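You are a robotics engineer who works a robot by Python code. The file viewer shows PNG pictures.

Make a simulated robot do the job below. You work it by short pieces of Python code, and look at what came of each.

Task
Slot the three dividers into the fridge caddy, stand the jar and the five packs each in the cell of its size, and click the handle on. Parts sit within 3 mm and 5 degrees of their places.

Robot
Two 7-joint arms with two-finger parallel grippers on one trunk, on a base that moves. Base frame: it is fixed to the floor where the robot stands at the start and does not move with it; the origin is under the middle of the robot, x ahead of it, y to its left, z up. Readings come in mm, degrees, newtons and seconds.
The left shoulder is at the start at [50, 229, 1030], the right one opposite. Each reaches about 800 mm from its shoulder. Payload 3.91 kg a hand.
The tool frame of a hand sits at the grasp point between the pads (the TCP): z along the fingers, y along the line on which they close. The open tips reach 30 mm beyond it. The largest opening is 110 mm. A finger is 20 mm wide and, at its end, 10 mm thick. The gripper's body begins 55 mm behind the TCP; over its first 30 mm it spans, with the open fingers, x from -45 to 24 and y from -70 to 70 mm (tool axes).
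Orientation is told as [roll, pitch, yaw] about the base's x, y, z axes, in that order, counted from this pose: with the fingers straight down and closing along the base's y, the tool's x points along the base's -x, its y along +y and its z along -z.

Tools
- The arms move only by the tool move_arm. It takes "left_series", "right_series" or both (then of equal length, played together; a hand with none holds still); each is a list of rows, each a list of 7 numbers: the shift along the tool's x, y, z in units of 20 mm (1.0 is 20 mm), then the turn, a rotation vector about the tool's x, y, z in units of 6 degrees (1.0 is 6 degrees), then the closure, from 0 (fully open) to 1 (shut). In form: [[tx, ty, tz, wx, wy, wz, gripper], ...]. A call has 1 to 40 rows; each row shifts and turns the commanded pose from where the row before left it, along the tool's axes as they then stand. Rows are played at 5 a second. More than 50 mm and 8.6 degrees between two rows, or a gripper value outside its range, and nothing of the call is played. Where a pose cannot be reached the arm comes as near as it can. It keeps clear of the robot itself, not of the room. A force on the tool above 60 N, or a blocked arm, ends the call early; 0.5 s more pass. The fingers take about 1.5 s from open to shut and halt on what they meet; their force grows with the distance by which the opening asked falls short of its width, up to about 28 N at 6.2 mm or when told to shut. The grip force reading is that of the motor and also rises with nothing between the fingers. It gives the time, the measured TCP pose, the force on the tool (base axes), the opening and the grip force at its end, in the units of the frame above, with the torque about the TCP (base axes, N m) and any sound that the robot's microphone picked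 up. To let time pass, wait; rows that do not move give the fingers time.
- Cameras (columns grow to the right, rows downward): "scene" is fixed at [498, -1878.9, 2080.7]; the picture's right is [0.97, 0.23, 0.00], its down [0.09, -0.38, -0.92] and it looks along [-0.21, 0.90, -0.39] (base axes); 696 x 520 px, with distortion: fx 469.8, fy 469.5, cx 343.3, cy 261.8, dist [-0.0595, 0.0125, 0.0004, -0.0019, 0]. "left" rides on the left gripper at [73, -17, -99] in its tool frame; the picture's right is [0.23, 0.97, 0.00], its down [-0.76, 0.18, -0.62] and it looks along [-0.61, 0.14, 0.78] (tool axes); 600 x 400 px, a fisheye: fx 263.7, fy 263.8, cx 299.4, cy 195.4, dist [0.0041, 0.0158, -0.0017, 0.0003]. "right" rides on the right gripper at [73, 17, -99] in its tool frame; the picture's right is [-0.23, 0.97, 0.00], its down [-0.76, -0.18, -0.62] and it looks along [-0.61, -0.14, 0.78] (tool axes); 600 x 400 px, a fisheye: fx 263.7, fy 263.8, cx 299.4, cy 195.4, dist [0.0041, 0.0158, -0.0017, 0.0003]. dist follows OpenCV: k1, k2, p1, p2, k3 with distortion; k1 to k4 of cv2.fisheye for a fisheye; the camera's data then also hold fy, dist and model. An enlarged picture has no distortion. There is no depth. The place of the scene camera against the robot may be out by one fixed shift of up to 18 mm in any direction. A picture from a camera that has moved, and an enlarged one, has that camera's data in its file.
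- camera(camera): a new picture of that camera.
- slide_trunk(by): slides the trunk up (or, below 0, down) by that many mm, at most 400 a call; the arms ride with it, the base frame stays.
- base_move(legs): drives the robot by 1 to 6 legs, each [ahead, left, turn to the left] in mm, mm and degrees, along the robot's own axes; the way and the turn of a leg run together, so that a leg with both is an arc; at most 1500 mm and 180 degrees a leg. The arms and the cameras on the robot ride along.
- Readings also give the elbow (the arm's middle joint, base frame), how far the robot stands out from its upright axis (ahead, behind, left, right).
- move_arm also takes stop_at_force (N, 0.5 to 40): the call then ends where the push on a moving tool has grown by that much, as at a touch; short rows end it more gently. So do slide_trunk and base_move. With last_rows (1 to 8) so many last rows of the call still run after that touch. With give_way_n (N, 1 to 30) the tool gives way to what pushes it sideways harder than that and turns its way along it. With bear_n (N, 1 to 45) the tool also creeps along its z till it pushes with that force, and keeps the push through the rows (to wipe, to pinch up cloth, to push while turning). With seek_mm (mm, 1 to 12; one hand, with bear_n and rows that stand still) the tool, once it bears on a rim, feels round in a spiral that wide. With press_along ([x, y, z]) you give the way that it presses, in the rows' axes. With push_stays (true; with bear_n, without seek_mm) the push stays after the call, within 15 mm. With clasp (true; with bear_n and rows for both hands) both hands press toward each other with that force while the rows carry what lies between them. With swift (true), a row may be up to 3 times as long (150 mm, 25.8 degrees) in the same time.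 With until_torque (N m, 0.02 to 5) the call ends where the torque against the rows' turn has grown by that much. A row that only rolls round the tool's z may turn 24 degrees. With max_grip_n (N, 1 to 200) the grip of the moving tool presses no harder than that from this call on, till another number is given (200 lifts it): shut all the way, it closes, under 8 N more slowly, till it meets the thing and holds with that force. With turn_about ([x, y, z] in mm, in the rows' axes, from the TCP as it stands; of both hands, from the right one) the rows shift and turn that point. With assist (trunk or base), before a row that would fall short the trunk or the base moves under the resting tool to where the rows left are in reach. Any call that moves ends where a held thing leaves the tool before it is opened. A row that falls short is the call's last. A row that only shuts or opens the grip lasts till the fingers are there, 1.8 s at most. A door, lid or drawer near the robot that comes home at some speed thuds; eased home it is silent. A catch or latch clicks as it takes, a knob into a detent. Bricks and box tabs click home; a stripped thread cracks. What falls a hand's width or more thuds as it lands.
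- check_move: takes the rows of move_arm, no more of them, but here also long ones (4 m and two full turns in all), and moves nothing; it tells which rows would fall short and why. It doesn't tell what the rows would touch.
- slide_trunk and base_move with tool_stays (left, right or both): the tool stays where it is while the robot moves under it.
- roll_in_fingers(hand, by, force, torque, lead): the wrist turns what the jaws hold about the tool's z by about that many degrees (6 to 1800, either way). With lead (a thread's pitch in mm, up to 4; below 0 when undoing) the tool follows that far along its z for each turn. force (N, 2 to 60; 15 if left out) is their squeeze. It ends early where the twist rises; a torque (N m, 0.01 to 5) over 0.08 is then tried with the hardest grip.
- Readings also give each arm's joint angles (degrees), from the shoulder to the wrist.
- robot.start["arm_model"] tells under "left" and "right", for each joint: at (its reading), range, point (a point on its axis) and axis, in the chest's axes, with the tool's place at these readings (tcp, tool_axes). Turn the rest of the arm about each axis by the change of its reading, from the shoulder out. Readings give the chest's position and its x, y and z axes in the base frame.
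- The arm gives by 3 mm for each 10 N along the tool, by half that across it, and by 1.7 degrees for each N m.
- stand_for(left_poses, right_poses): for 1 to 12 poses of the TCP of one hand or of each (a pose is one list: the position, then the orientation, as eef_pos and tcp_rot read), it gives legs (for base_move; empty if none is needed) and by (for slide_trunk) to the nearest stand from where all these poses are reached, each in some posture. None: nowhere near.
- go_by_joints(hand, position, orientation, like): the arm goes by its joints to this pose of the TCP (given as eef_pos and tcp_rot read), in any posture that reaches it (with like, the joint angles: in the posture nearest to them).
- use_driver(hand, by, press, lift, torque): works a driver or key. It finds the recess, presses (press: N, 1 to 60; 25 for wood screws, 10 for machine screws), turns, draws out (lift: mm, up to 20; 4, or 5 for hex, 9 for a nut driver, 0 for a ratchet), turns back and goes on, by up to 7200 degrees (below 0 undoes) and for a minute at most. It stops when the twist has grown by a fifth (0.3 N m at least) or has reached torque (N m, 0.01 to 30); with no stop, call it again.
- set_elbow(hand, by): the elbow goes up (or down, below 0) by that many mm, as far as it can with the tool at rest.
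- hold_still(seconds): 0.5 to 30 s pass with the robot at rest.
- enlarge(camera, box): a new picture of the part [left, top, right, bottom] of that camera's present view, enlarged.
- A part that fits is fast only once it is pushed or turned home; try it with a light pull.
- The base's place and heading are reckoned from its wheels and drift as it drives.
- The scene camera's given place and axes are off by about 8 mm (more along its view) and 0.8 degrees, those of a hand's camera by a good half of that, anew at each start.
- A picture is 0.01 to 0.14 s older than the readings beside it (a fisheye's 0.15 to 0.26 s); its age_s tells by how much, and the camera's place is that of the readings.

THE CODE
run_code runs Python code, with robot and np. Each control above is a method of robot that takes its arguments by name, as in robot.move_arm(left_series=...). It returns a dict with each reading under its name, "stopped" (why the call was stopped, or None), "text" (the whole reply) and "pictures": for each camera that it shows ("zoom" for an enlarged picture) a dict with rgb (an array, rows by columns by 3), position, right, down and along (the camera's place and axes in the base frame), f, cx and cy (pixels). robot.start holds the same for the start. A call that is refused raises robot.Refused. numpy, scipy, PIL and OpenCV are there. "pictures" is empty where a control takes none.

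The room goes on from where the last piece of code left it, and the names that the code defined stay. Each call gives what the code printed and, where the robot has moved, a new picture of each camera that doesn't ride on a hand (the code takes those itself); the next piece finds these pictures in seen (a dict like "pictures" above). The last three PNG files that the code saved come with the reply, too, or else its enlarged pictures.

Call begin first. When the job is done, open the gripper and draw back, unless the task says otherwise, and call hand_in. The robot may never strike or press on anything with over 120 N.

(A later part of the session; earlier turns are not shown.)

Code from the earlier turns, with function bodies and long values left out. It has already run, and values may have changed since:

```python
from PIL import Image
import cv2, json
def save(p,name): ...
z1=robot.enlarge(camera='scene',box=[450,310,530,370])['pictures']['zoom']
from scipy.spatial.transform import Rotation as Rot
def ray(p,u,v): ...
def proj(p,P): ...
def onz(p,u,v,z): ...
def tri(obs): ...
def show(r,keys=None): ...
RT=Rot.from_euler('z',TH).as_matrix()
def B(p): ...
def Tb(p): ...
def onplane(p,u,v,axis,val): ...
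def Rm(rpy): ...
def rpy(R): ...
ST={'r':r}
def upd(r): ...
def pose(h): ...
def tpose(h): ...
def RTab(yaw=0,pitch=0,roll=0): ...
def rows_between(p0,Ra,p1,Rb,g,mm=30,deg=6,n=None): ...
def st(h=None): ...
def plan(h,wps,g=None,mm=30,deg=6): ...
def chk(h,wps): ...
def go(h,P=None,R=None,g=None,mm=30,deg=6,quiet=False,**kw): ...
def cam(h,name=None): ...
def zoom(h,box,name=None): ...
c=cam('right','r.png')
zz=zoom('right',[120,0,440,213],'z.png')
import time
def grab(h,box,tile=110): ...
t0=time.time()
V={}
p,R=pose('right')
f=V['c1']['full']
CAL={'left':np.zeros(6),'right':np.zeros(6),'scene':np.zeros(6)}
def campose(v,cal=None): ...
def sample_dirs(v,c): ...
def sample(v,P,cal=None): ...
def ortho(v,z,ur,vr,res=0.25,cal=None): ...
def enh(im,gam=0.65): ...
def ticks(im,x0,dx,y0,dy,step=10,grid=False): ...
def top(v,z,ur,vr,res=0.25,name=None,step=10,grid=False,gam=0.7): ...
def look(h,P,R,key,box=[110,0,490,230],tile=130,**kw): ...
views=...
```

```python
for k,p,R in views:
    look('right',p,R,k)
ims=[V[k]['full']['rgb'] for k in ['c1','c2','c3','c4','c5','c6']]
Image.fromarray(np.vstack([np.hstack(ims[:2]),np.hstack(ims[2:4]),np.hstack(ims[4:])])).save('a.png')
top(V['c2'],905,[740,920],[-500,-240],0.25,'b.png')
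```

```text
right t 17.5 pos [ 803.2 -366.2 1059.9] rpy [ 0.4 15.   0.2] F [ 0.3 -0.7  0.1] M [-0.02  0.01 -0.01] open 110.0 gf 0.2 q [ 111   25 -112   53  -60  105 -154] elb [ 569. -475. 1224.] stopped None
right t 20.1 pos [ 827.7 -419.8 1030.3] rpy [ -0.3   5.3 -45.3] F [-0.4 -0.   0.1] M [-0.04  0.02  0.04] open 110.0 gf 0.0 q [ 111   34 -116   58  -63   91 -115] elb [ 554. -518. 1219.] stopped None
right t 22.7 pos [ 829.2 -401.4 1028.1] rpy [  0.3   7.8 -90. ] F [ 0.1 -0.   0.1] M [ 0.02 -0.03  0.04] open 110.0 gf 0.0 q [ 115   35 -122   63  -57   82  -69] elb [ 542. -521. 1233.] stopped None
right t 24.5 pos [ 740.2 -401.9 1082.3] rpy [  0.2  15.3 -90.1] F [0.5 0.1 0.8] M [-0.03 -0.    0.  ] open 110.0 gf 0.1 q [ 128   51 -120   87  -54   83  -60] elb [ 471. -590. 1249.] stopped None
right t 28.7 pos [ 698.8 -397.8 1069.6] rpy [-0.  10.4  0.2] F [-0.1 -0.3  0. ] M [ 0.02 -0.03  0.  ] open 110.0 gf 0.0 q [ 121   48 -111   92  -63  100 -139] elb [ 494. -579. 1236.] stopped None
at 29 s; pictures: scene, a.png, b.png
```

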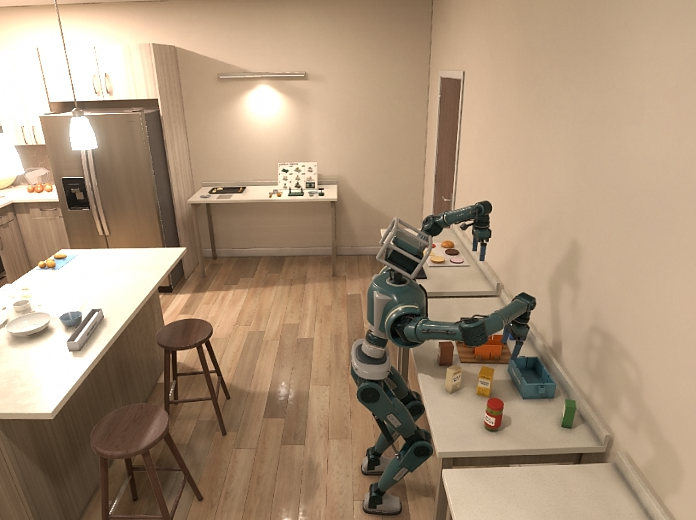

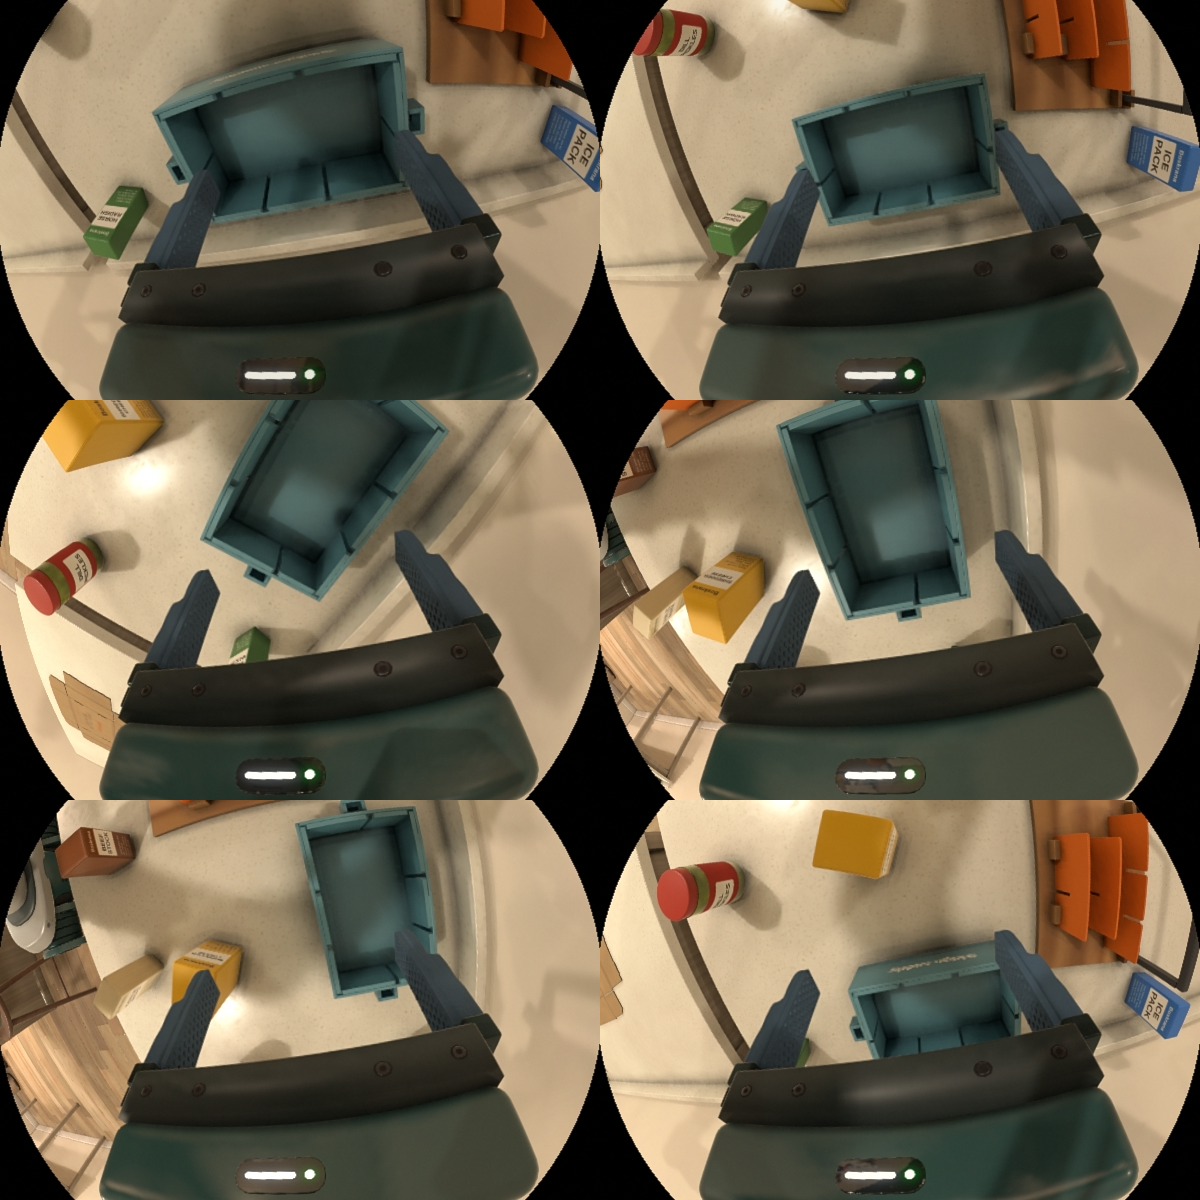

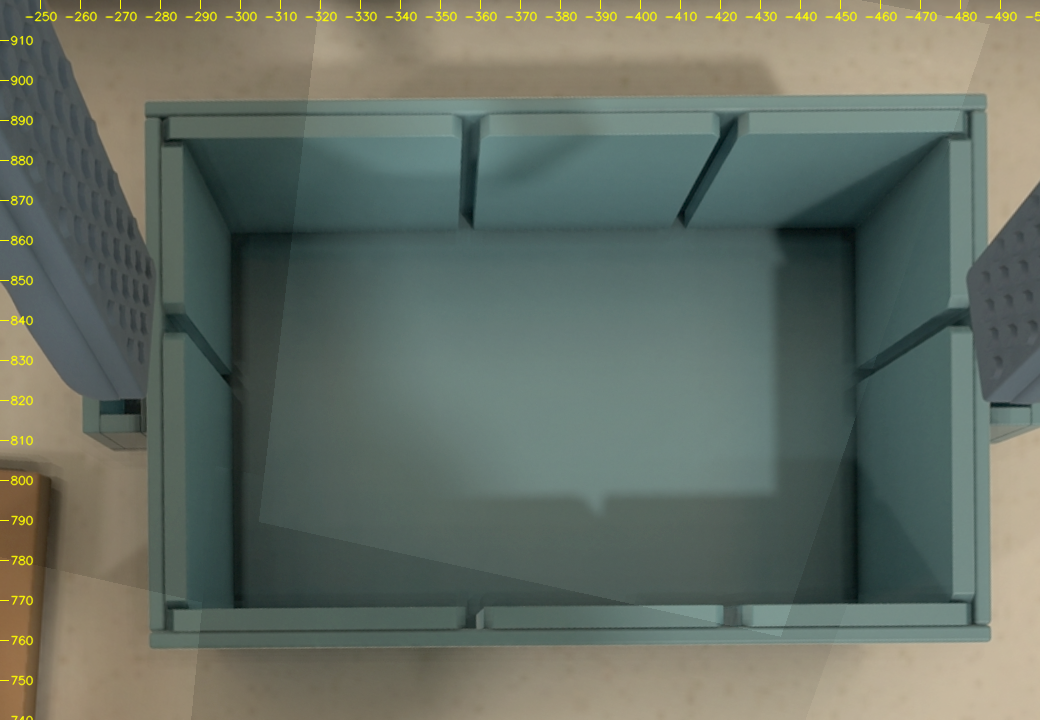

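```python
from scipy.optimize import least_squares
import itertools
def hp(v,z,ur,vr,res):
    im,b=ortho(v,z,ur,vr,res)
    g=cv2.cvtColor(im,cv2.COLOR_RGB2GRAY).astype(np.float32)+5
    hsv=cv2.cvtColor(im,cv2.COLOR_RGB2HSV)
    m=(b>0)&(hsv[...,0]>10)&(hsv[...,0]<28)&(hsv[...,1]<110)&(hsv[...,2]>70)
    lg=np.log(g)
    h=cv2.GaussianBlur(lg,(0,0),0.5/res)-cv2.GaussianBlur(lg,(0,0),2.0/res)
    m=cv2.erode(m.astype(np.uint8),np.ones((11,11)))>0
    return np.clip(h,-0.04,0.04)*m,m
def matches(keys,z,ur,vr,res=0.4,srch=30,half=32,thr=0.55):
    H={k:hp(V[k],z,ur,vr,res) for k in keys};M=[]
    for a,b in itertools.combinations(keys,2):
        A,ma=H[a];Bm,mb=H[b];n=0;ds=[]
        for i in range(half+srch,A.shape[0]-half-srch,50):
            for j in range(half+srch,A.shape[1]-half-srch,50):
                sl=np.s_[i-half:i+half,j-half:j+half]
                if ma[sl].mean()<0.98 or mb[sl].mean()<0.9: continue
                c=cv2.matchTemplate(Bm[i-half-srch:i+half+srch,j-half-srch:j+half+srch].astype(np.float32),A[sl].astype(np.float32),cv2.TM_CCOEFF_NORMED)
                y,x=np.unravel_index(c.argmax(),c.shape)
                if c[y,x]<thr or min(x,y)<1 or max(x,y)>=2*srch: continue
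                c2=c.copy();c2[max(0,y-6):y+7,max(0,x-6):x+7]=0
                if c2.max()>0.75*c[y,x]: continue
                dy=y-srch+0.5*(c[y-1,x]-c[y+1,x])/(c[y-1,x]-2*c[y,x]+c[y+1,x]);dx=x-srch+0.5*(c[y,x-1]-c[y,x+1])/(c[y,x-1]-2*c[y,x]+c[y,x+1])
                Pa=np.array([ur[1]-i*res,vr[1]-j*res,z]);Pb=Pa-np.array([dy,dx,0])*res
                oa,Ra=campose(V[a]);ob,Rb=campose(V[b])
                M.append((a,b,(Pa-oa)@Ra,(Pb-ob)@Rb));n+=1;ds.append(Pb-Pa)
        if n: print(a,b,n,np.median(ds,0)[:2],end=' | ')
    return M
def resid(M,cals,z,dv=None):
    out=[];C={}
    for k in set([m[0] for m in M]+[m[1] for m in M]):
        C[k]=campose(V[k],cals[V[k]['h']])
    for a,b,da,db in M:
        oa,Ra=C[a];ob,Rb=C[b];wa=Ra@da;wb=Rb@db
        out.append((oa+wa*(z-oa[2])/wa[2]-ob-wb*(z-ob[2])/wb[2])[:2])
    return np.array(out)
M=matches(['c1','c2','c3','c4','c5','c6'],850,[500,960],[-680,-150])
def f(x): return np.concatenate([resid(M,{'right':x[:6]},x[6]).ravel(),x[:3]/5*0.5,x[3:6]/0.6*0.5])
s=least_squares(f,np.r_[np.zeros(6),850],loss='soft_l1',f_scale=0.5)
rr=resid(M,{'right':s.x[:6]},s.x[6])
print('\n',s.x,len(M),np.median(np.abs(rr),0),np.std(rr,0))
for pr in sorted(set((m[0],m[1]) for m in M)):
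    idx=[i for i,m in enumerate(M) if (m[0],m[1])==pr];print(pr,len(idx),np.median(rr[idx],0),np.std(rr[idx],0))
```

```text
c1 c2 46 [1.37 2.12] | c1 c3 25 [-3.34 -1.76] | c1 c4 8 [-7.42 -2.5 ] | c1 c5 42 [-5.5  -1.39] | c1 c6 34 [1.68 2.74] | c2 c3 69 [-4.83 -4.3 ] | c2 c4 19 [-9.12 -5.24] | c2 c5 74 [-6.78 -3.43] | c2 c6 98 [0.26 0.95] | c3 c4 17 [-3.87 -1.4 ] | c3 c5 33 [-1.81  0.68] | c3 c6 61 [5.12 5.29] | c4 c5 47 [2.78 1.05] | c4 c6 41 [9.82 5.88] | c5 c6 96 [7.02 4.67] | 
 [ -0.1   -8.83   2.67  -0.22  -0.15   0.66 847.25] 710 [0.18 0.3 ] [0.25 0.37]
('c1', 'c2') 46 [-0.18 -0.21] [0.3  0.26]
('c1', 'c3') 25 [ 0.01 -0.28] [0.19 0.16]
('c1', 'c4') 8 [0.1  0.44] [0.26 0.22]
('c1', 'c5') 42 [-0.17 -0.19] [0.24 0.39]
('c1', 'c6') 34 [-0.11  0.2 ] [0.24 0.27]
('c2', 'c3') 69 [0.04 0.15] [0.19 0.27]
('c2', 'c4') 19 [0.42 0.69] [0.28 0.23]
('c2', 'c5') 74 [0.05 0.16] [0.19 0.25]
('c2', 'c6') 98 [0.19 0.43] [0.09 0.14]
('c3', 'c4') 17 [-0.09  0.61] [0.12 0.16]
('c3', 'c5') 33 [-0.12  0.04] [0.17 0.19]
('c3', 'c6') 61 [0.17 0.24] [0.22 0.22]
('c4', 'c5') 47 [-0.42 -0.55] [0.2  0.17]
('c4', 'c6') 41 [-0.28 -0.2 ] [0.16 0.15]
('c5', 'c6') 96 [0.13 0.33] [0.12 0.16]
at 29 s; pictures: none, as the robot has not moved
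```

```python
CAL['right']=s.x[:6].copy()
for k,v in V.items():
    f_=v['full'];Rc=np.stack([f_['right'],f_['down'],f_['along']],1)
    Rn=v['R'].T@Rc
    if k=='c1':Rref=Rn
    print(k,v['R'].T@(f_['position']-v['p']),np.degrees(Rot.from_matrix(Rn@Rref.T).as_rotvec()))
views=[('c7',[680,-440,1060],RTab(0,-15,25)),('c8',[720,-440,1060],RTab(-20,0,-25)),('c9',[660,-560,1060],RTab(-30,20)),('c10',[600,-480,1060],RTab(-90,20)),('c11',[600,-330,1060],RTab(-30,15))]
chk('right',[(p,R) for k,p,R in views])
```

```text
c1 [  73.8    16.74 -100.36] [0. 0. 0.]
c2 [  73.52   17.15 -100.04] [-0.22  0.02  0.12]
c3 [ 73.92  15.88 -99.05] [ 0.01  0.01 -0.05]
c4 [  74.15   17.71 -100.71] [-0.1   0.05 -0.12]
c5 [ 74.97  16.94 -98.69] [ 0.07  0.03 -0.08]
c6 [ 74.31  18.18 -99.32] [ 0.   -0.   -0.01]
every row is in reach
at 29 s; pictures: scene
```

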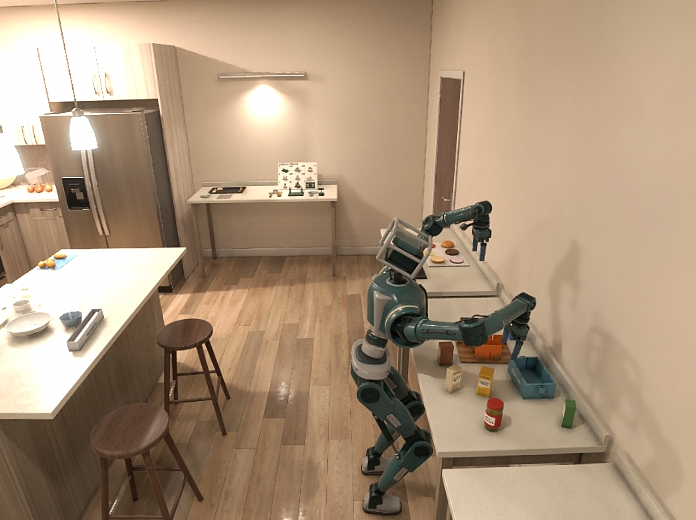

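```python
for k,p,R in views:
    look('right',p,R,k)
ims=[V[k]['full']['rgb'] for k in ['c7','c8','c9','c10','c11','c11']]
Image.fromarray(np.vstack([np.hstack(ims[:2]),np.hstack(ims[2:4]),np.hstack(ims[4:])])).save('a.png')
keys=['c%d'%i for i in range(1,12)]
M=matches(keys,847.3,[400,960],[-700,-150],srch=16)
s=least_squares(f,np.r_[CAL['right'],848],loss='soft_l1',f_scale=0.5)
rr=resid(M,{'right':s.x[:6]},s.x[6])
print('\n',s.x,len(M),np.median(np.abs(rr),0),np.std(rr,0))
```

```text
right t 30.9 pos [ 681.  -439.7 1061. ] rpy [ 24.7 -15.5  -0.1] F [-0.2  0.5  0.4] M [-0.03  0.01 -0.01] open 110.0 gf 0.1 q [ 120   78 -106  110  -66   75 -152] elb [ 376. -662. 1170.] stopped None
right t 33.9 pos [ 719.9 -438.7 1059.8] rpy [-25.   -0.1 -19.9] F [-0.6  0.8 -0.1] M [ 0.01 -0.01  0.01] open 110.0 gf 0.0 q [ 121   41 -117   90  -79  107 -119] elb [ 514. -553. 1249.] stopped None
right t 36.1 pos [ 659.6 -560.9 1057.9] rpy [  0.3  19.8 -29.7] F [ 0.8  0.7 -0.8] M [ 0.02  0.03 -0.01] open 110.0 gf 0.1 q [ 122   67 -115   81  -64  111 -134] elb [ 425. -639. 1195.] stopped None
right t 39.2 pos [ 599.2 -481.7 1063. ] rpy [ -0.3  20.5 -90.5] F [ 0.4 -0.1 -0.4] M [-0.02 -0.05 -0.05] open 110.0 gf 0.0 q [ 132   85 -112  113  -61   96  -57] elb [ 338. -666. 1152.] stopped None
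right t 42.4 pos [ 600.8 -327.2 1057.4] rpy [ -0.2  15.  -29.7] F [-0.3  0.6 -1.2] M [-0.03  0.02  0.  ] open 110.0 gf 0.0 q [ 125   53 -111  115  -53   90  -92] elb [ 470. -598. 1239.] stopped None
c1 c2 45 [0.13 0.22] | c1 c3 29 [0.05 0.23] | c1 c4 8 [-0.05 -0.48] | c1 c5 37 [0.22 0.14] | c1 c6 32 [ 0.1  -0.22] | c1 c7 5 [6.07 5.69] | c1 c8 18 [ 3.06 -6.17] | c1 c9 36 [1.98 0.6 ] | c1 c10 24 [ 3.14 -1.09] | c1 c11 8 [ 1.57 -4.17] | c2 c3 75 [-0.02 -0.19] | c2 c4 22 [-0.42 -0.62] | c2 c5 66 [-0.07 -0.18] | c2 c6 99 [-0.21 -0.43] | c2 c7 24 [6.02 4.68] | c2 c8 5 [ 1.99 -6.12] | c2 c9 105 [1.62 0.19] | c2 c10 67 [ 2.85 -1.5 ] | c2 c11 21 [ 1.13 -3.99] | c3 c4 20 [ 0.07 -0.63] | c3 c5 33 [ 0.14 -0.03] | c3 c6 63 [-0.2  -0.26] | c3 c7 6 [5.91 4.45] | c3 c8 2 [ 2.77 -6.15] | c3 c9 58 [1.73 0.26] | c3 c10 44 [ 3.1  -1.33] | c3 c11 8 [ 1.45 -3.95] | c4 c5 50 [0.38 0.56] | c4 c6 46 [0.25 0.19] | c4 c8 16 [ 2.45 -5.68] | c4 c9 25 [1.74 0.91] | c4 c10 22 [ 2.99 -0.78] | c4 c11 32 [ 1.29 -3.11] | c5 c6 94 [-0.13 -0.33] | c5 c7 11 [6.1  4.82] | c5 c8 12 [ 2.35 -6.08] | c5 c9 66 [1.65 0.48] | c5 c10 94 [ 2.74 -1.32] | c5 c11 79 [ 0.94 -3.53] | c6 c7 7 [6.11 4.81] | c6 c8 62 [ 3.03 -6.03] | c6 c9 124 [1.75 0.55] | c6 c10 92 [ 2.99 -1.14] | c6 c11 63 [ 1.02 -3.44] | c7 c9 66 [-4.54 -4.56] | c7 c10 27 [-3.14 -5.87] | c8 c9 11 [-2.83  5.91] | c8 c10 70 [0.06 4.99] | c8 c11 33 [-3.22  1.99] | c9 c10 105 [ 1.47 -1.78] | c9 c11 57 [-0.37 -4.07] | c10 c11 81 [-1.66 -2.14] | 
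 [ -1.3   -3.02  -5.09  -0.07   0.08  -0.11 860.47] 2305 [0.86 0.5 ] [1.26 0.68]
at 43 s; pictures: scene, a.png
```

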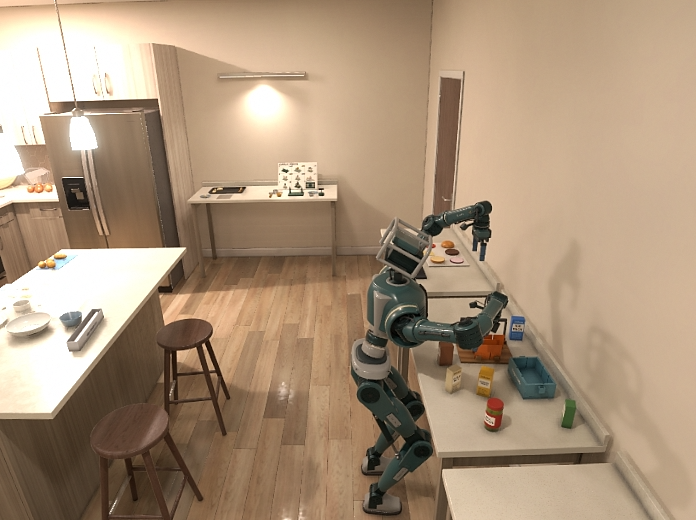

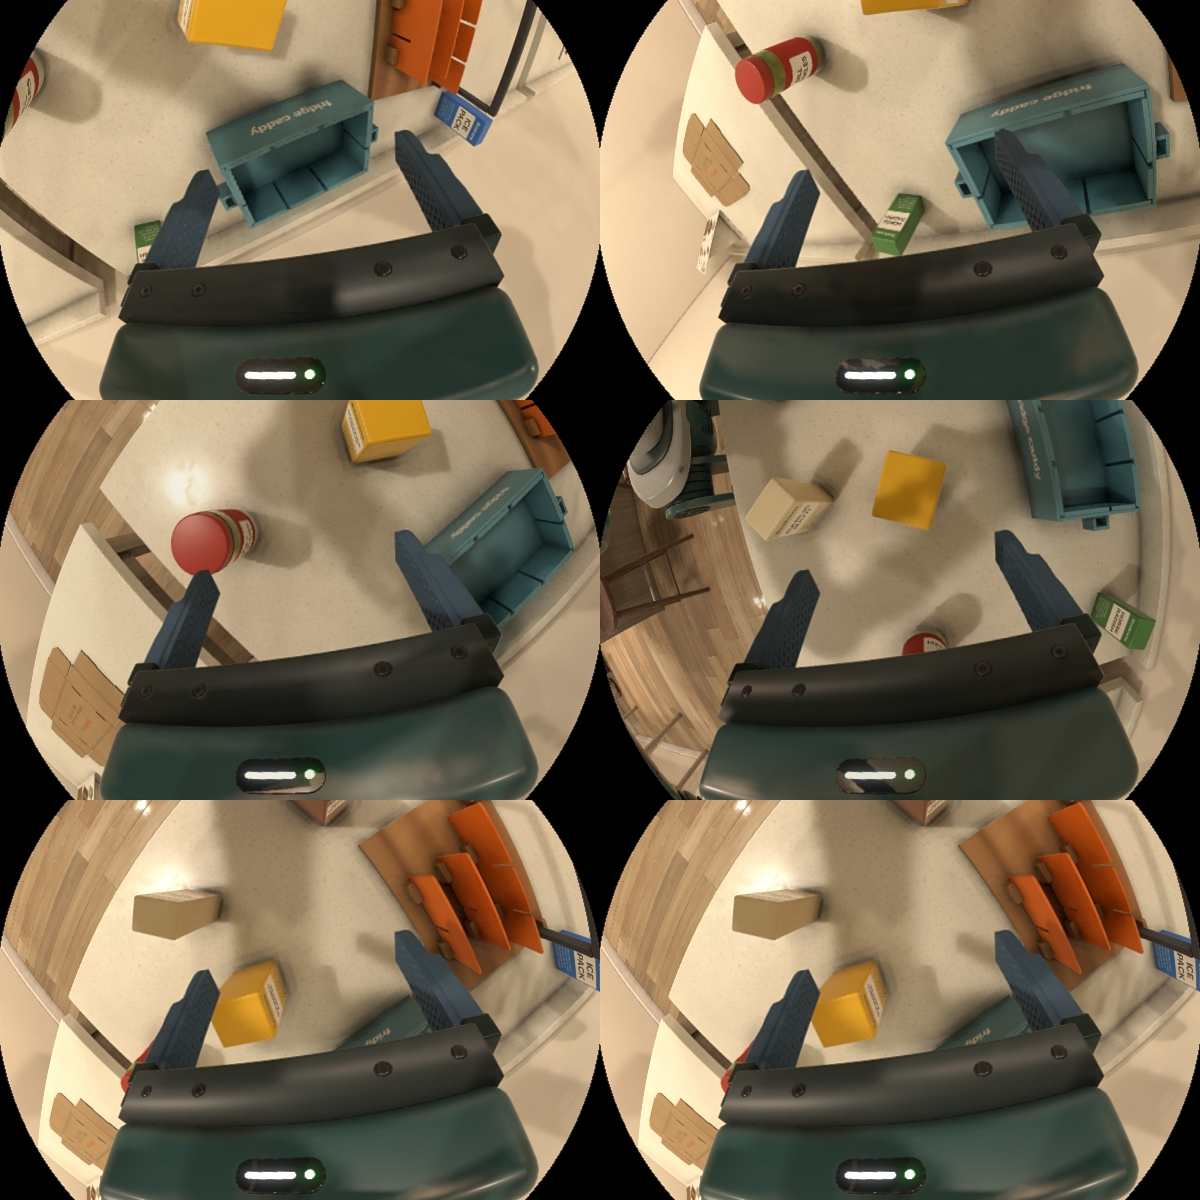

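```python
CAL['right']=s.x[:6].copy()
import io,contextlib
with contextlib.redirect_stdout(io.StringIO()):
    M=matches(keys,s.x[6],[400,960],[-700,-150],srch=24)
def prep(M):
    ks=sorted(set([m[0] for m in M]+[m[1] for m in M]))
    ia=np.array([ks.index(m[0]) for m in M]);ib=np.array([ks.index(m[1]) for m in M])
    return ks,ia,ib,np.array([m[2] for m in M]),np.array([m[3] for m in M])
def resid2(PM,cals,z,dv=None):
    ks,ia,ib,da,db=PM
    C=[campose(V[k],cals[V[k]['h']]) for k in ks]
    O=np.array([c[0] for c in C]);Rr=np.array([c[1] for c in C])
    if dv is not None:
        O=O+dv[:,:3];Rr=Rot.from_rotvec(np.radians(dv[:,3:])).as_matrix()@Rr
    def hit(i,d):
        w=np.einsum('nij,nj->ni',Rr[i],d);return O[i]+w*((z-O[i][:,2])/w[:,2])[:,None]
    return (hit(ia,da)-hit(ib,db))[:,:2]
PM=prep(M);n=len(PM[0])
def f1(x): return np.concatenate([resid2(PM,{'right':x[:6]},x[6]).ravel(),x[:3]/5*0.5,x[3:6]/0.6*0.5])
s=least_squares(f1,np.r_[CAL['right'],858],loss='soft_l1',f_scale=0.5)
rr=resid2(PM,{'right':s.x[:6]},s.x[6]);print(s.x,len(M),np.median(np.abs(rr),0),np.std(rr,0))
def f2(x):
    dv=x[7:].reshape(n,6)
    return np.concatenate([resid2(PM,{'right':x[:6]},x[6],dv).ravel()/0.3,x[:3]/5,x[3:6]/0.6,dv[:,:3].ravel()/1.0,dv[:,3:].ravel()/0.2])
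s2=least_squares(f2,np.r_[s.x,np.zeros(6*n)],loss='soft_l1',f_scale=2)
rr=resid2(PM,{'right':s2.x[:6]},s2.x[6],s2.x[7:].reshape(n,6));print(s2.x[:7],np.median(np.abs(rr),0),np.std(rr,0))
for k,d in zip(PM[0],s2.x[7:].reshape(n,6)):print(k,d)
print(ST['r']['robot x, y, heading'],ST['r']['chest position'],ST['r']['chest axes'])
```

```text
[ -0.91  -2.63  -5.53  -0.03   0.04  -0.11 861.02] 3005 [0.88 0.51] [1.22 0.63]
[ -1.9   -2.43  -4.81  -0.03   0.2   -0.12 862.3 ] [0.05 0.04] [0.08 0.08]
c1 [ 0.59 -0.22 -0.59  0.02 -0.    0.  ]
c10 [ 0.8   0.9   0.08  0.01  0.06 -0.04]
c11 [-0.16 -0.36  0.13  0.    0.06  0.1 ]
c2 [-2.19 -0.17 -0.23 -0.03  0.08  0.09]
c3 [ 0.42 -0.11  0.41  0.02 -0.   -0.1 ]
c4 [-0.71 -0.13  0.09 -0.06  0.03 -0.11]
c5 [-0.31 -0.49  0.17 -0.02 -0.05  0.04]
c6 [ 0.73 -0.76  0.05 -0.01 -0.    0.08]
c7 [-0.8   0.1   0.12  0.08 -0.08 -0.06]
c8 [ 0.44  0.58  0.51  0.03  0.03 -0.03]
c9 [ 0.54  0.73 -0.81  0.04 -0.03  0.03]
[275.8, -74.1, 13.5] [274.1, -69.8, 1129.7] [[0.9711, 0.2388, 0.0], [-0.2388, 0.9711, 0.0], [0.0, 0.0, 1.0]]
at 43 s; pictures: none, as the robot has not moved
```

```python
CAL['right']=s2.x[:6].copy();T=s2.x[6]
DV={k:d for k,d in zip(PM[0],s2.x[7:].reshape(n,6))}
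_campose=campose
def campose(v,cal=None):
    o,Rc=_campose(v,cal)
    if 'dv' in v: o=o+v['dv'][:3];Rc=Rot.from_rotvec(np.radians(v['dv'][3:])).as_matrix()@Rc
    return o,Rc
for k in DV: V[k]['dv']=DV[k]
def mount(h):
    os_=[];Rs=[]
    for k,v in V.items():
        if v['h']!=h: continue
        o,Rc=_campose(v);Rt=RT.T@v['R'];os_.append(Rt.T@(o-Tb(v['p'])));Rs.append(Rt.T@Rc)
    return np.mean(os_,0),Rot.from_matrix(Rs).mean().as_matrix(),np.std(os_,0)
MT={'right':mount('right')};print(MT['right'])
def toolplane(v,axis,val,ar,br,res=0.1,name=None,step=5,gam=0.6):
    o,Rc,_=MT[v['h']]
    ax=[i for i in range(3) if i!=axis]
    a=np.arange(ar[0],ar[1],res);b=np.arange(br[0],br[1],res)
    P=np.zeros((len(b),len(a),3));P[...,axis]=val;P[...,ax[0]]=a[None,:];P[...,ax[1]]=b[:,None]
    im=ticks(enh(sample_dirs(v,(P-o)@Rc)[0],gam),ar[0],res,br[0],res,step,True)
    if name: Image.fromarray(im).save(name)
    return im
a=toolplane(V['c9'],1,55,[-25,25],[-30,45]);b=toolplane(V['c9'],1,-55,[-25,25],[-30,45])
Image.fromarray(np.hstack([a,b])).save('a.png')
```

```text
(array([  79.29,   16.36, -101.72]), array([[-0.22, -0.76, -0.61],
       [ 0.97, -0.18, -0.14],
       [-0.  , -0.62,  0.78]]), array([0.46, 0.7 , 1.  ]))
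at 43 s; pictures: a.png
```

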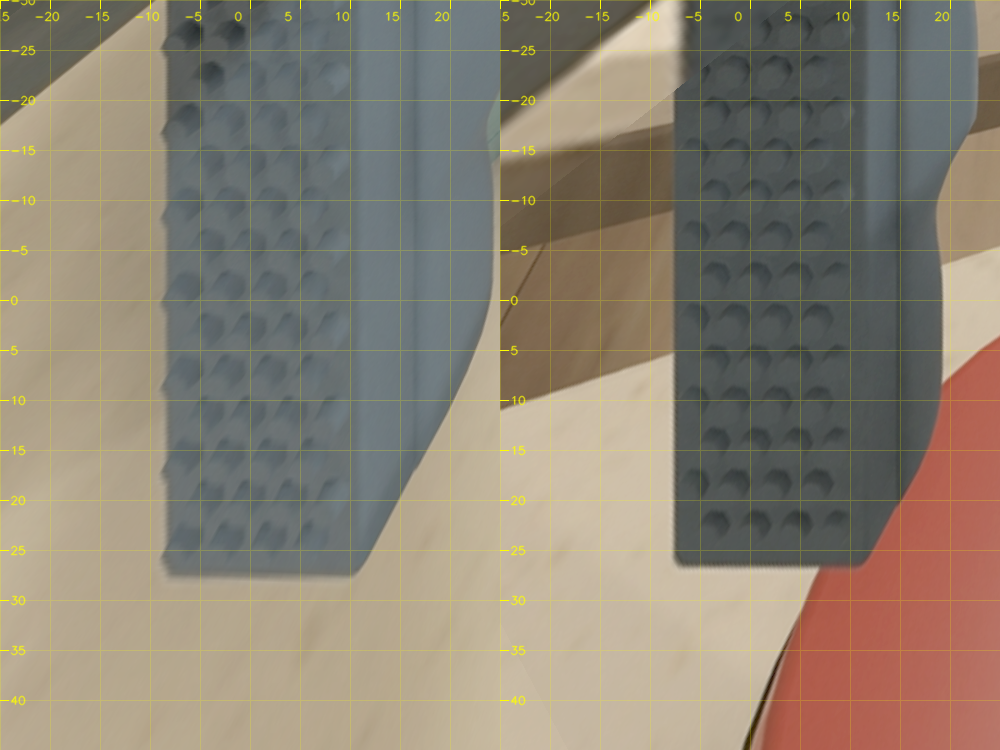

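```python
def grad(im,s=1.0):
    g=np.log(im.astype(np.float32)+10)
    g=cv2.GaussianBlur(g,(0,0),s)
    return np.sqrt((cv2.Sobel(g,cv2.CV_32F,1,0)**2+cv2.Sobel(g,cv2.CV_32F,0,1)**2).sum(-1))
def findz(keys,ur,vr,zs,res=0.3):
    sc=[]
    for z_ in zs:
        G=[np.minimum(grad(ortho(V[k],z_,ur,vr,res)[0]),1.0) for k in keys]
        G=[(g-g.mean())/g.std() for g in G]
        sc.append(np.mean([(a*b).mean() for a,b in itertools.combinations(G,2)]))
    sc=np.array(sc);i=sc.argmax();return zs[i],round(float(sc[i]),2)
zs=np.arange(900,935,0.5)
print(findz(['c1','c2','c3','c4','c6','c7'],[750,785],[-440,-340],zs),findz(['c1','c2','c3','c4','c7'],[865,905],[-440,-340],zs))
zr=findz(['c1','c2','c3','c4','c7'],[750,905],[-490,-270],zs)[0];print(zr)
top(V['c2'],zr,[745,905],[-510,-250],0.2,'a.png')
top(V['c4'],zr,[745,905],[-510,-250],0.2,'b.png')
```

```text
(np.float64(934.0), 0.53) (np.float64(933.5), 0.5)
934.0
at 43 s; pictures: a.png, b.png
```

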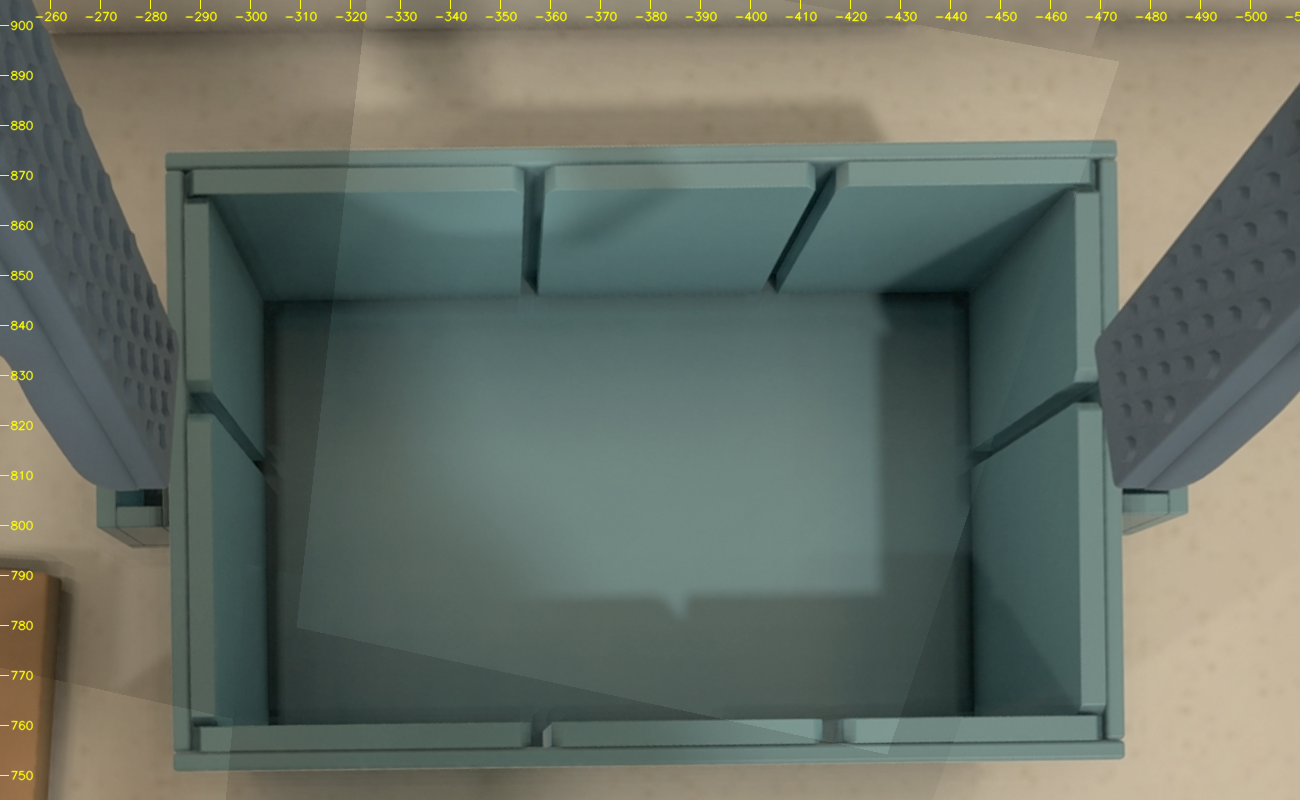

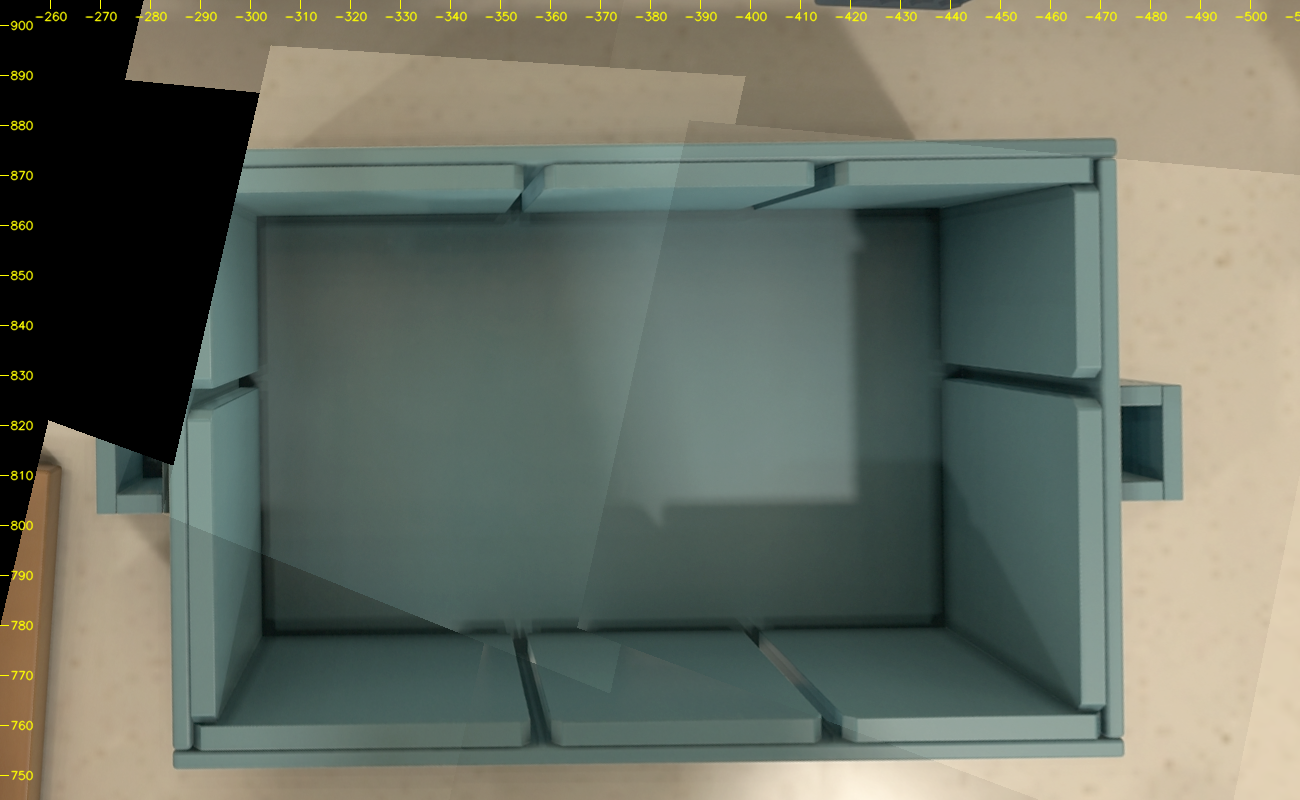

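```python
print(findz(['c1','c2','c3','c4','c7'],[750,905],[-490,-270],np.arange(930,940,0.25)))
go('left',[620,220,1200],RTab(0))
views=[('r1',[620,-240,1080],RTab(0,15)),('r2',[700,-130,1070],RTab(0,15)),('r3',[680,-230,1060],RTab(45,5)),('r4',[690,-120,1080],RTab(-80,12))]
chk('right',[(p,R) for k,p,R in views])
```

```text
(np.float64(933.75), 0.36)
left t 45.2 pos [ 619.2  221.4 1200.3] rpy [-0.3 -0.2 -0.3] F [ 0.4 -1.   0. ] M [0.   0.01 0.  ] open 110.2 gf 0.0 q [ 148   62 -115   98  -60  113 -145] elb [ 388.  364. 1258.] stopped None
every row is in reach
at 45 s; pictures: scene
```

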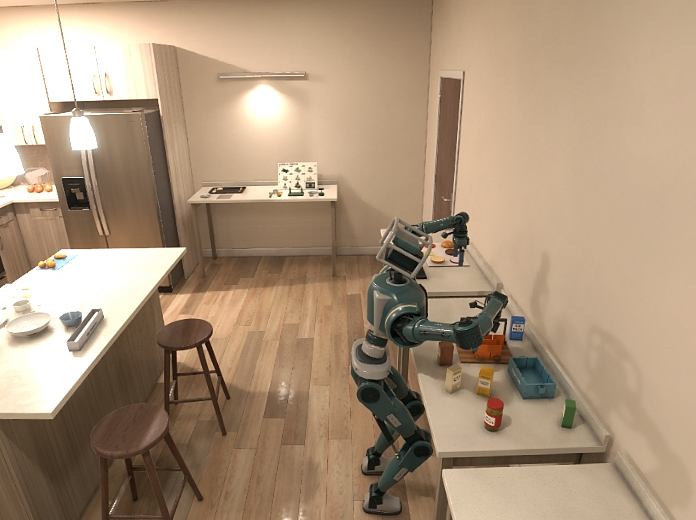

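```python
print(onplane(z1,290,68,1,-70))
for k,p,R in views:
    look('right',p,R,k)
ims=[V[k]['full']['rgb'] for k in ['r1','r2','r3','r4']]
Image.fromarray(np.vstack([np.hstack(ims[:2]),np.hstack(ims[2:4])])).save('a.png')
```

```text
[ 696.36  -70.   1000.84]
right t 46.7 pos [ 619.7 -240.2 1078.9] rpy [-0.1 15.1 -0.1] F [ 0.6 -0.4 -0.5] M [-0.02 -0.05  0.  ] open 110.0 gf 0.1 q [ 120   32 -103  103  -51   94 -112] elb [ 538. -513. 1262.] stopped None
right t 48.7 pos [ 700.  -128.1 1068.6] rpy [-0.4 15.1  0.1] F [0.3 0.7 0.3] M [ 0.01 -0.01  0.02] open 110.0 gf 0.1 q [ 113    7 -103   70  -52   97 -119] elb [ 587. -379. 1248.] stopped None
right t 51.2 pos [ 678.9 -231.8 1060.7] rpy [ 0.1  4.4 45.2] F [ 1.1 -0.3 -1. ] M [-0.03 -0.    0.01] open 110.0 gf 0.1 q [ 114   29  -99   98  -67   94 -158] elb [ 561. -490. 1242.] stopped None
right t 56.5 pos [ 689.8 -118.3 1079.9] rpy [ -0.4  11.9 -80.4] F [-0.9  0.6 -1. ] M [ 0.01  0.01 -0.02] open 110.0 gf 0.1 q [ 126   14 -113   88  -47   71  -38] elb [ 552. -416. 1303.] stopped None
at 57 s; pictures: scene, a.png
```

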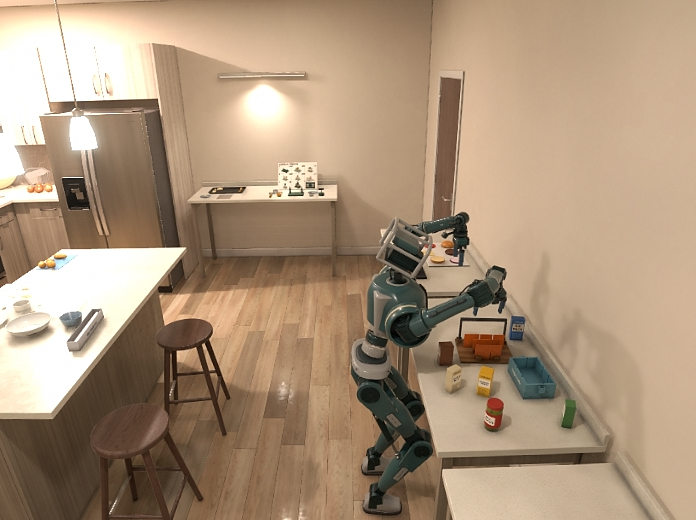

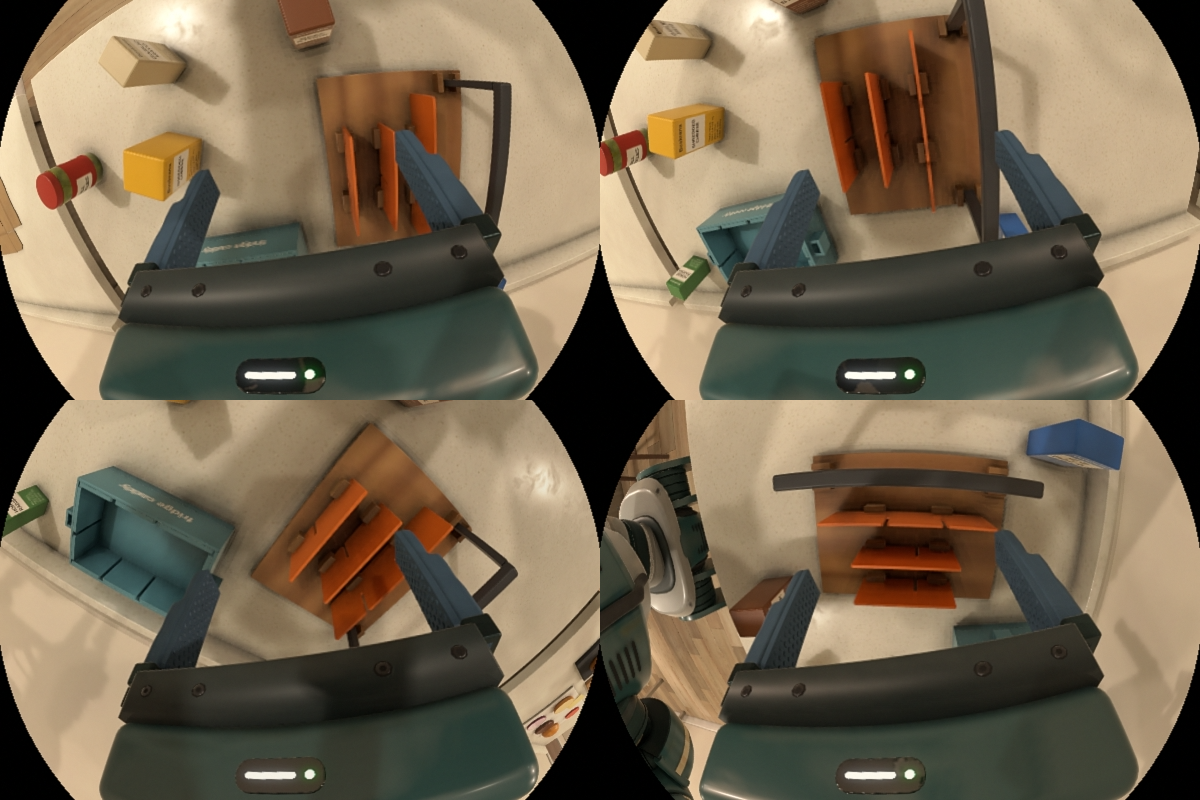

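```python
from scipy.sparse import lil_matrix
def quiet(fn,*a,**k):
    with contextlib.redirect_stdout(io.StringIO()): return fn(*a,**k)
def BA(keys,M,fitcal=('right',)):
    global T
    old={k:V[k].pop('dv',np.zeros(6)) for k in keys}
    PM=prep(M);ks=PM[0];n=len(ks);nc=6*len(fitcal)
    def cals(x):
        c=dict(CAL)
        for i,h in enumerate(fitcal): c[h]=x[6*i:6*i+6]
        return c
    def f2(x):
        dv=x[nc+1:].reshape(n,6);c=x[:nc].reshape(-1,6)
        return np.concatenate([resid2(PM,cals(x),x[nc],dv).ravel()/0.3,c[:,:3].ravel()/5,c[:,3:].ravel()/0.6,dv[:,:3].ravel()/0.8,dv[:,3:].ravel()/0.12])
    s2=least_squares(f2,np.concatenate([CAL[h] for h in fitcal]+[[T]]+[old[k] for k in ks]),loss='soft_l1',f_scale=3)
    x=s2.x;rr=resid2(PM,cals(x),x[nc],x[nc+1:].reshape(n,6));print(x[:nc+1],np.median(np.abs(rr),0),np.std(rr,0))
    CAL.update(cals(x));T=x[nc]
    for k,d in zip(ks,x[nc+1:].reshape(n,6)):
        V[k]['dv']=d;print(k,sum(k in m[:2] for m in M),d)
keys=['c%d'%i for i in range(1,12)]+['r1','r2','r3','r4']
M=quiet(matches,keys,T,[400,960],[-700,100],srch=16)
BA(keys,M)
MT['right']=mount('right')
zd=findz(['r2','r4','r1'],[610,780],[-230,-110],np.arange(920,950,0.5));print(zd)
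zh=findz(['r2','r4','r1'],[570,800],[-110,-70],np.arange(985,1015,0.5));print(zh)
top(V['r4'],zd[0],[570,810],[-240,-60],0.25,'a.png')
top(V['r2'],zd[0],[570,810],[-240,-60],0.25,'b.png')
```

```text
[ -1.79  -2.5   -5.09  -0.02   0.2   -0.12 862.11] [0.04 0.04] [0.08 0.09]
c1 327 [ 0.86 -0.12 -0.66  0.04 -0.01 -0.  ]
c10 759 [ 0.51  0.94 -0.02  0.02  0.05 -0.04]
c11 593 [-0.35 -0.14  0.04 -0.01  0.03  0.1 ]
c2 799 [-1.89 -0.12 -0.29 -0.    0.08  0.08]
c3 492 [ 0.57 -0.01  0.26  0.02  0.   -0.1 ]
c4 369 [-0.74 -0.08  0.01 -0.05  0.03 -0.12]
c5 842 [-0.4  -0.42  0.14 -0.01 -0.05  0.03]
c6 958 [ 0.93 -0.64 -0.03  0.   -0.    0.08]
c7 672 [-0.57  0.12  0.05  0.11 -0.07 -0.06]
c8 806 [ 0.63  0.57  0.5   0.04  0.03 -0.04]
c9 923 [ 0.58  0.63 -0.99  0.05 -0.03  0.03]
r1 820 [ 0.16  0.46 -0.26 -0.02 -0.03  0.03]
r2 618 [ 0.33 -0.74  0.64  0.04  0.1  -0.07]
r3 599 [-0.84 -0.4   0.26 -0.01 -0.08  0.04]
r4 195 [-0.11 -0.01  0.29 -0.06  0.08  0.04]
(np.float64(943.5), 0.27)
(np.float64(989.5), 0.03)
at 57 s; pictures: a.png, b.png
```

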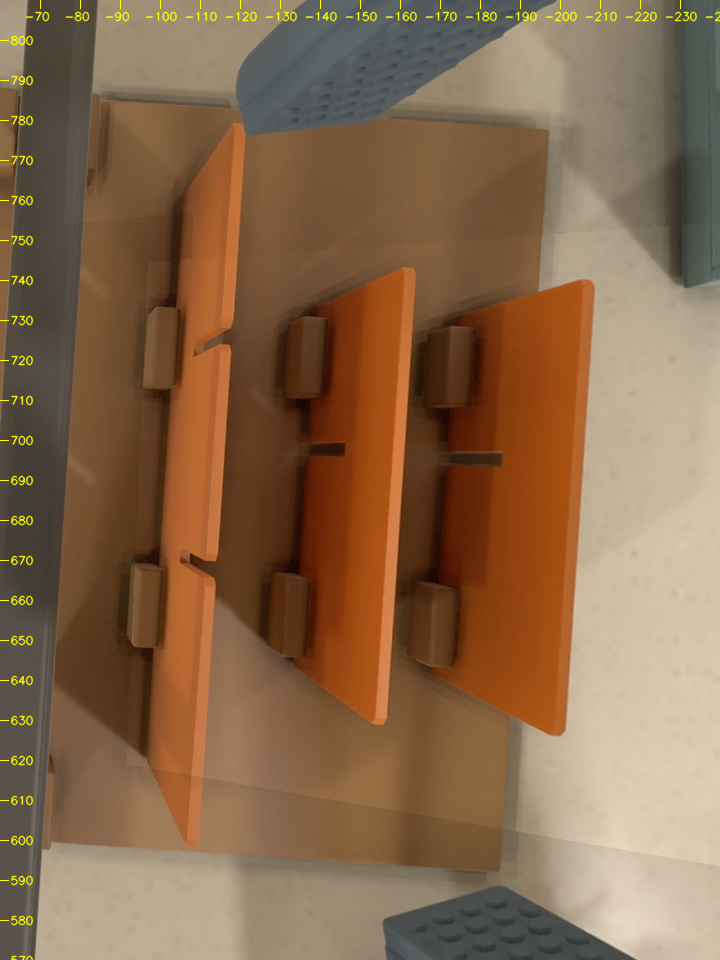

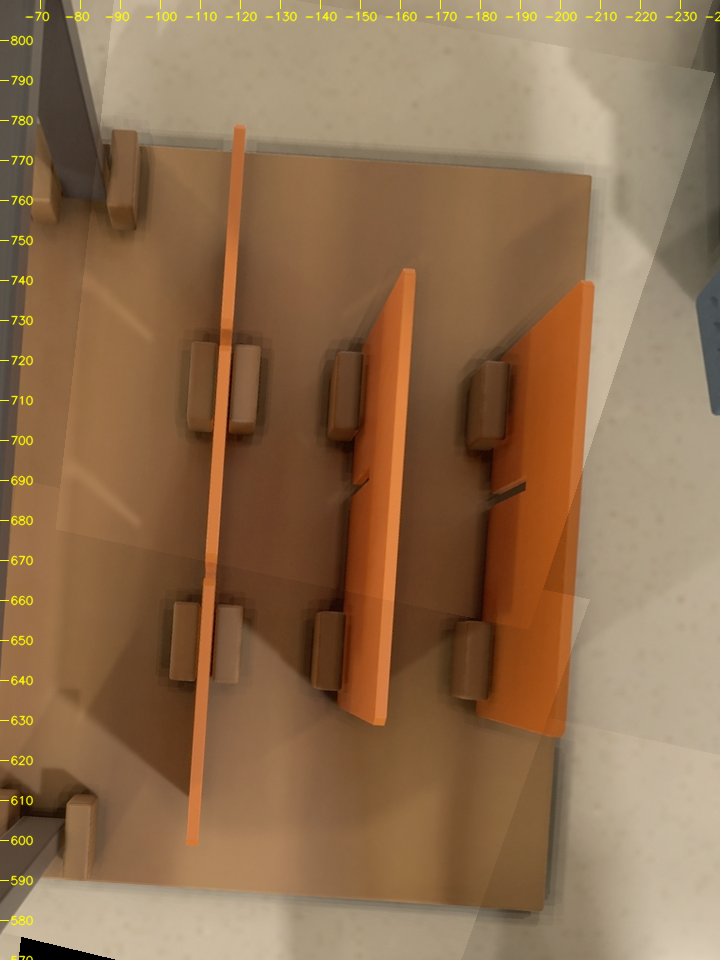

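```python
def side(v,c,yaw,sr,zr,res=0.25,name=None,step=10,gam=0.65,grid=False):
    s_=np.arange(sr[0],sr[1],res);z_=np.arange(zr[1],zr[0],-res)
    d=np.array([np.cos(np.radians(yaw)),np.sin(np.radians(yaw))])
    P=np.zeros((len(z_),len(s_),3));P[...,0]=c[0]+d[0]*s_[None];P[...,1]=c[1]+d[1]*s_[None];P[...,2]=z_[:,None]
    im=ticks(enh(sample(v,P)[0],gam),sr[0],res,zr[1],-res,step,grid)
    if name: Image.fromarray(im).save(name)
    return im
a=side(V['c6'],[683,-204.8],-3.7,[-120,120],[860,960]);b=side(V['r3'],[689,-115.5],-3.7,[-120,120],[860,960])
Image.fromarray(np.vstack([a,b])).save('a.png')
a=top(V['r4'],1000,[570,810],[-110,-30],0.25);b=top(V['r2'],1000,[570,810],[-110,-30],0.25);c=top(V['r1'],1000,[570,810],[-110,-30],0.25)
Image.fromarray(np.hstack([a,b,c])).save('b.png')
```

```text
at 57 s; pictures: a.png, b.png
```

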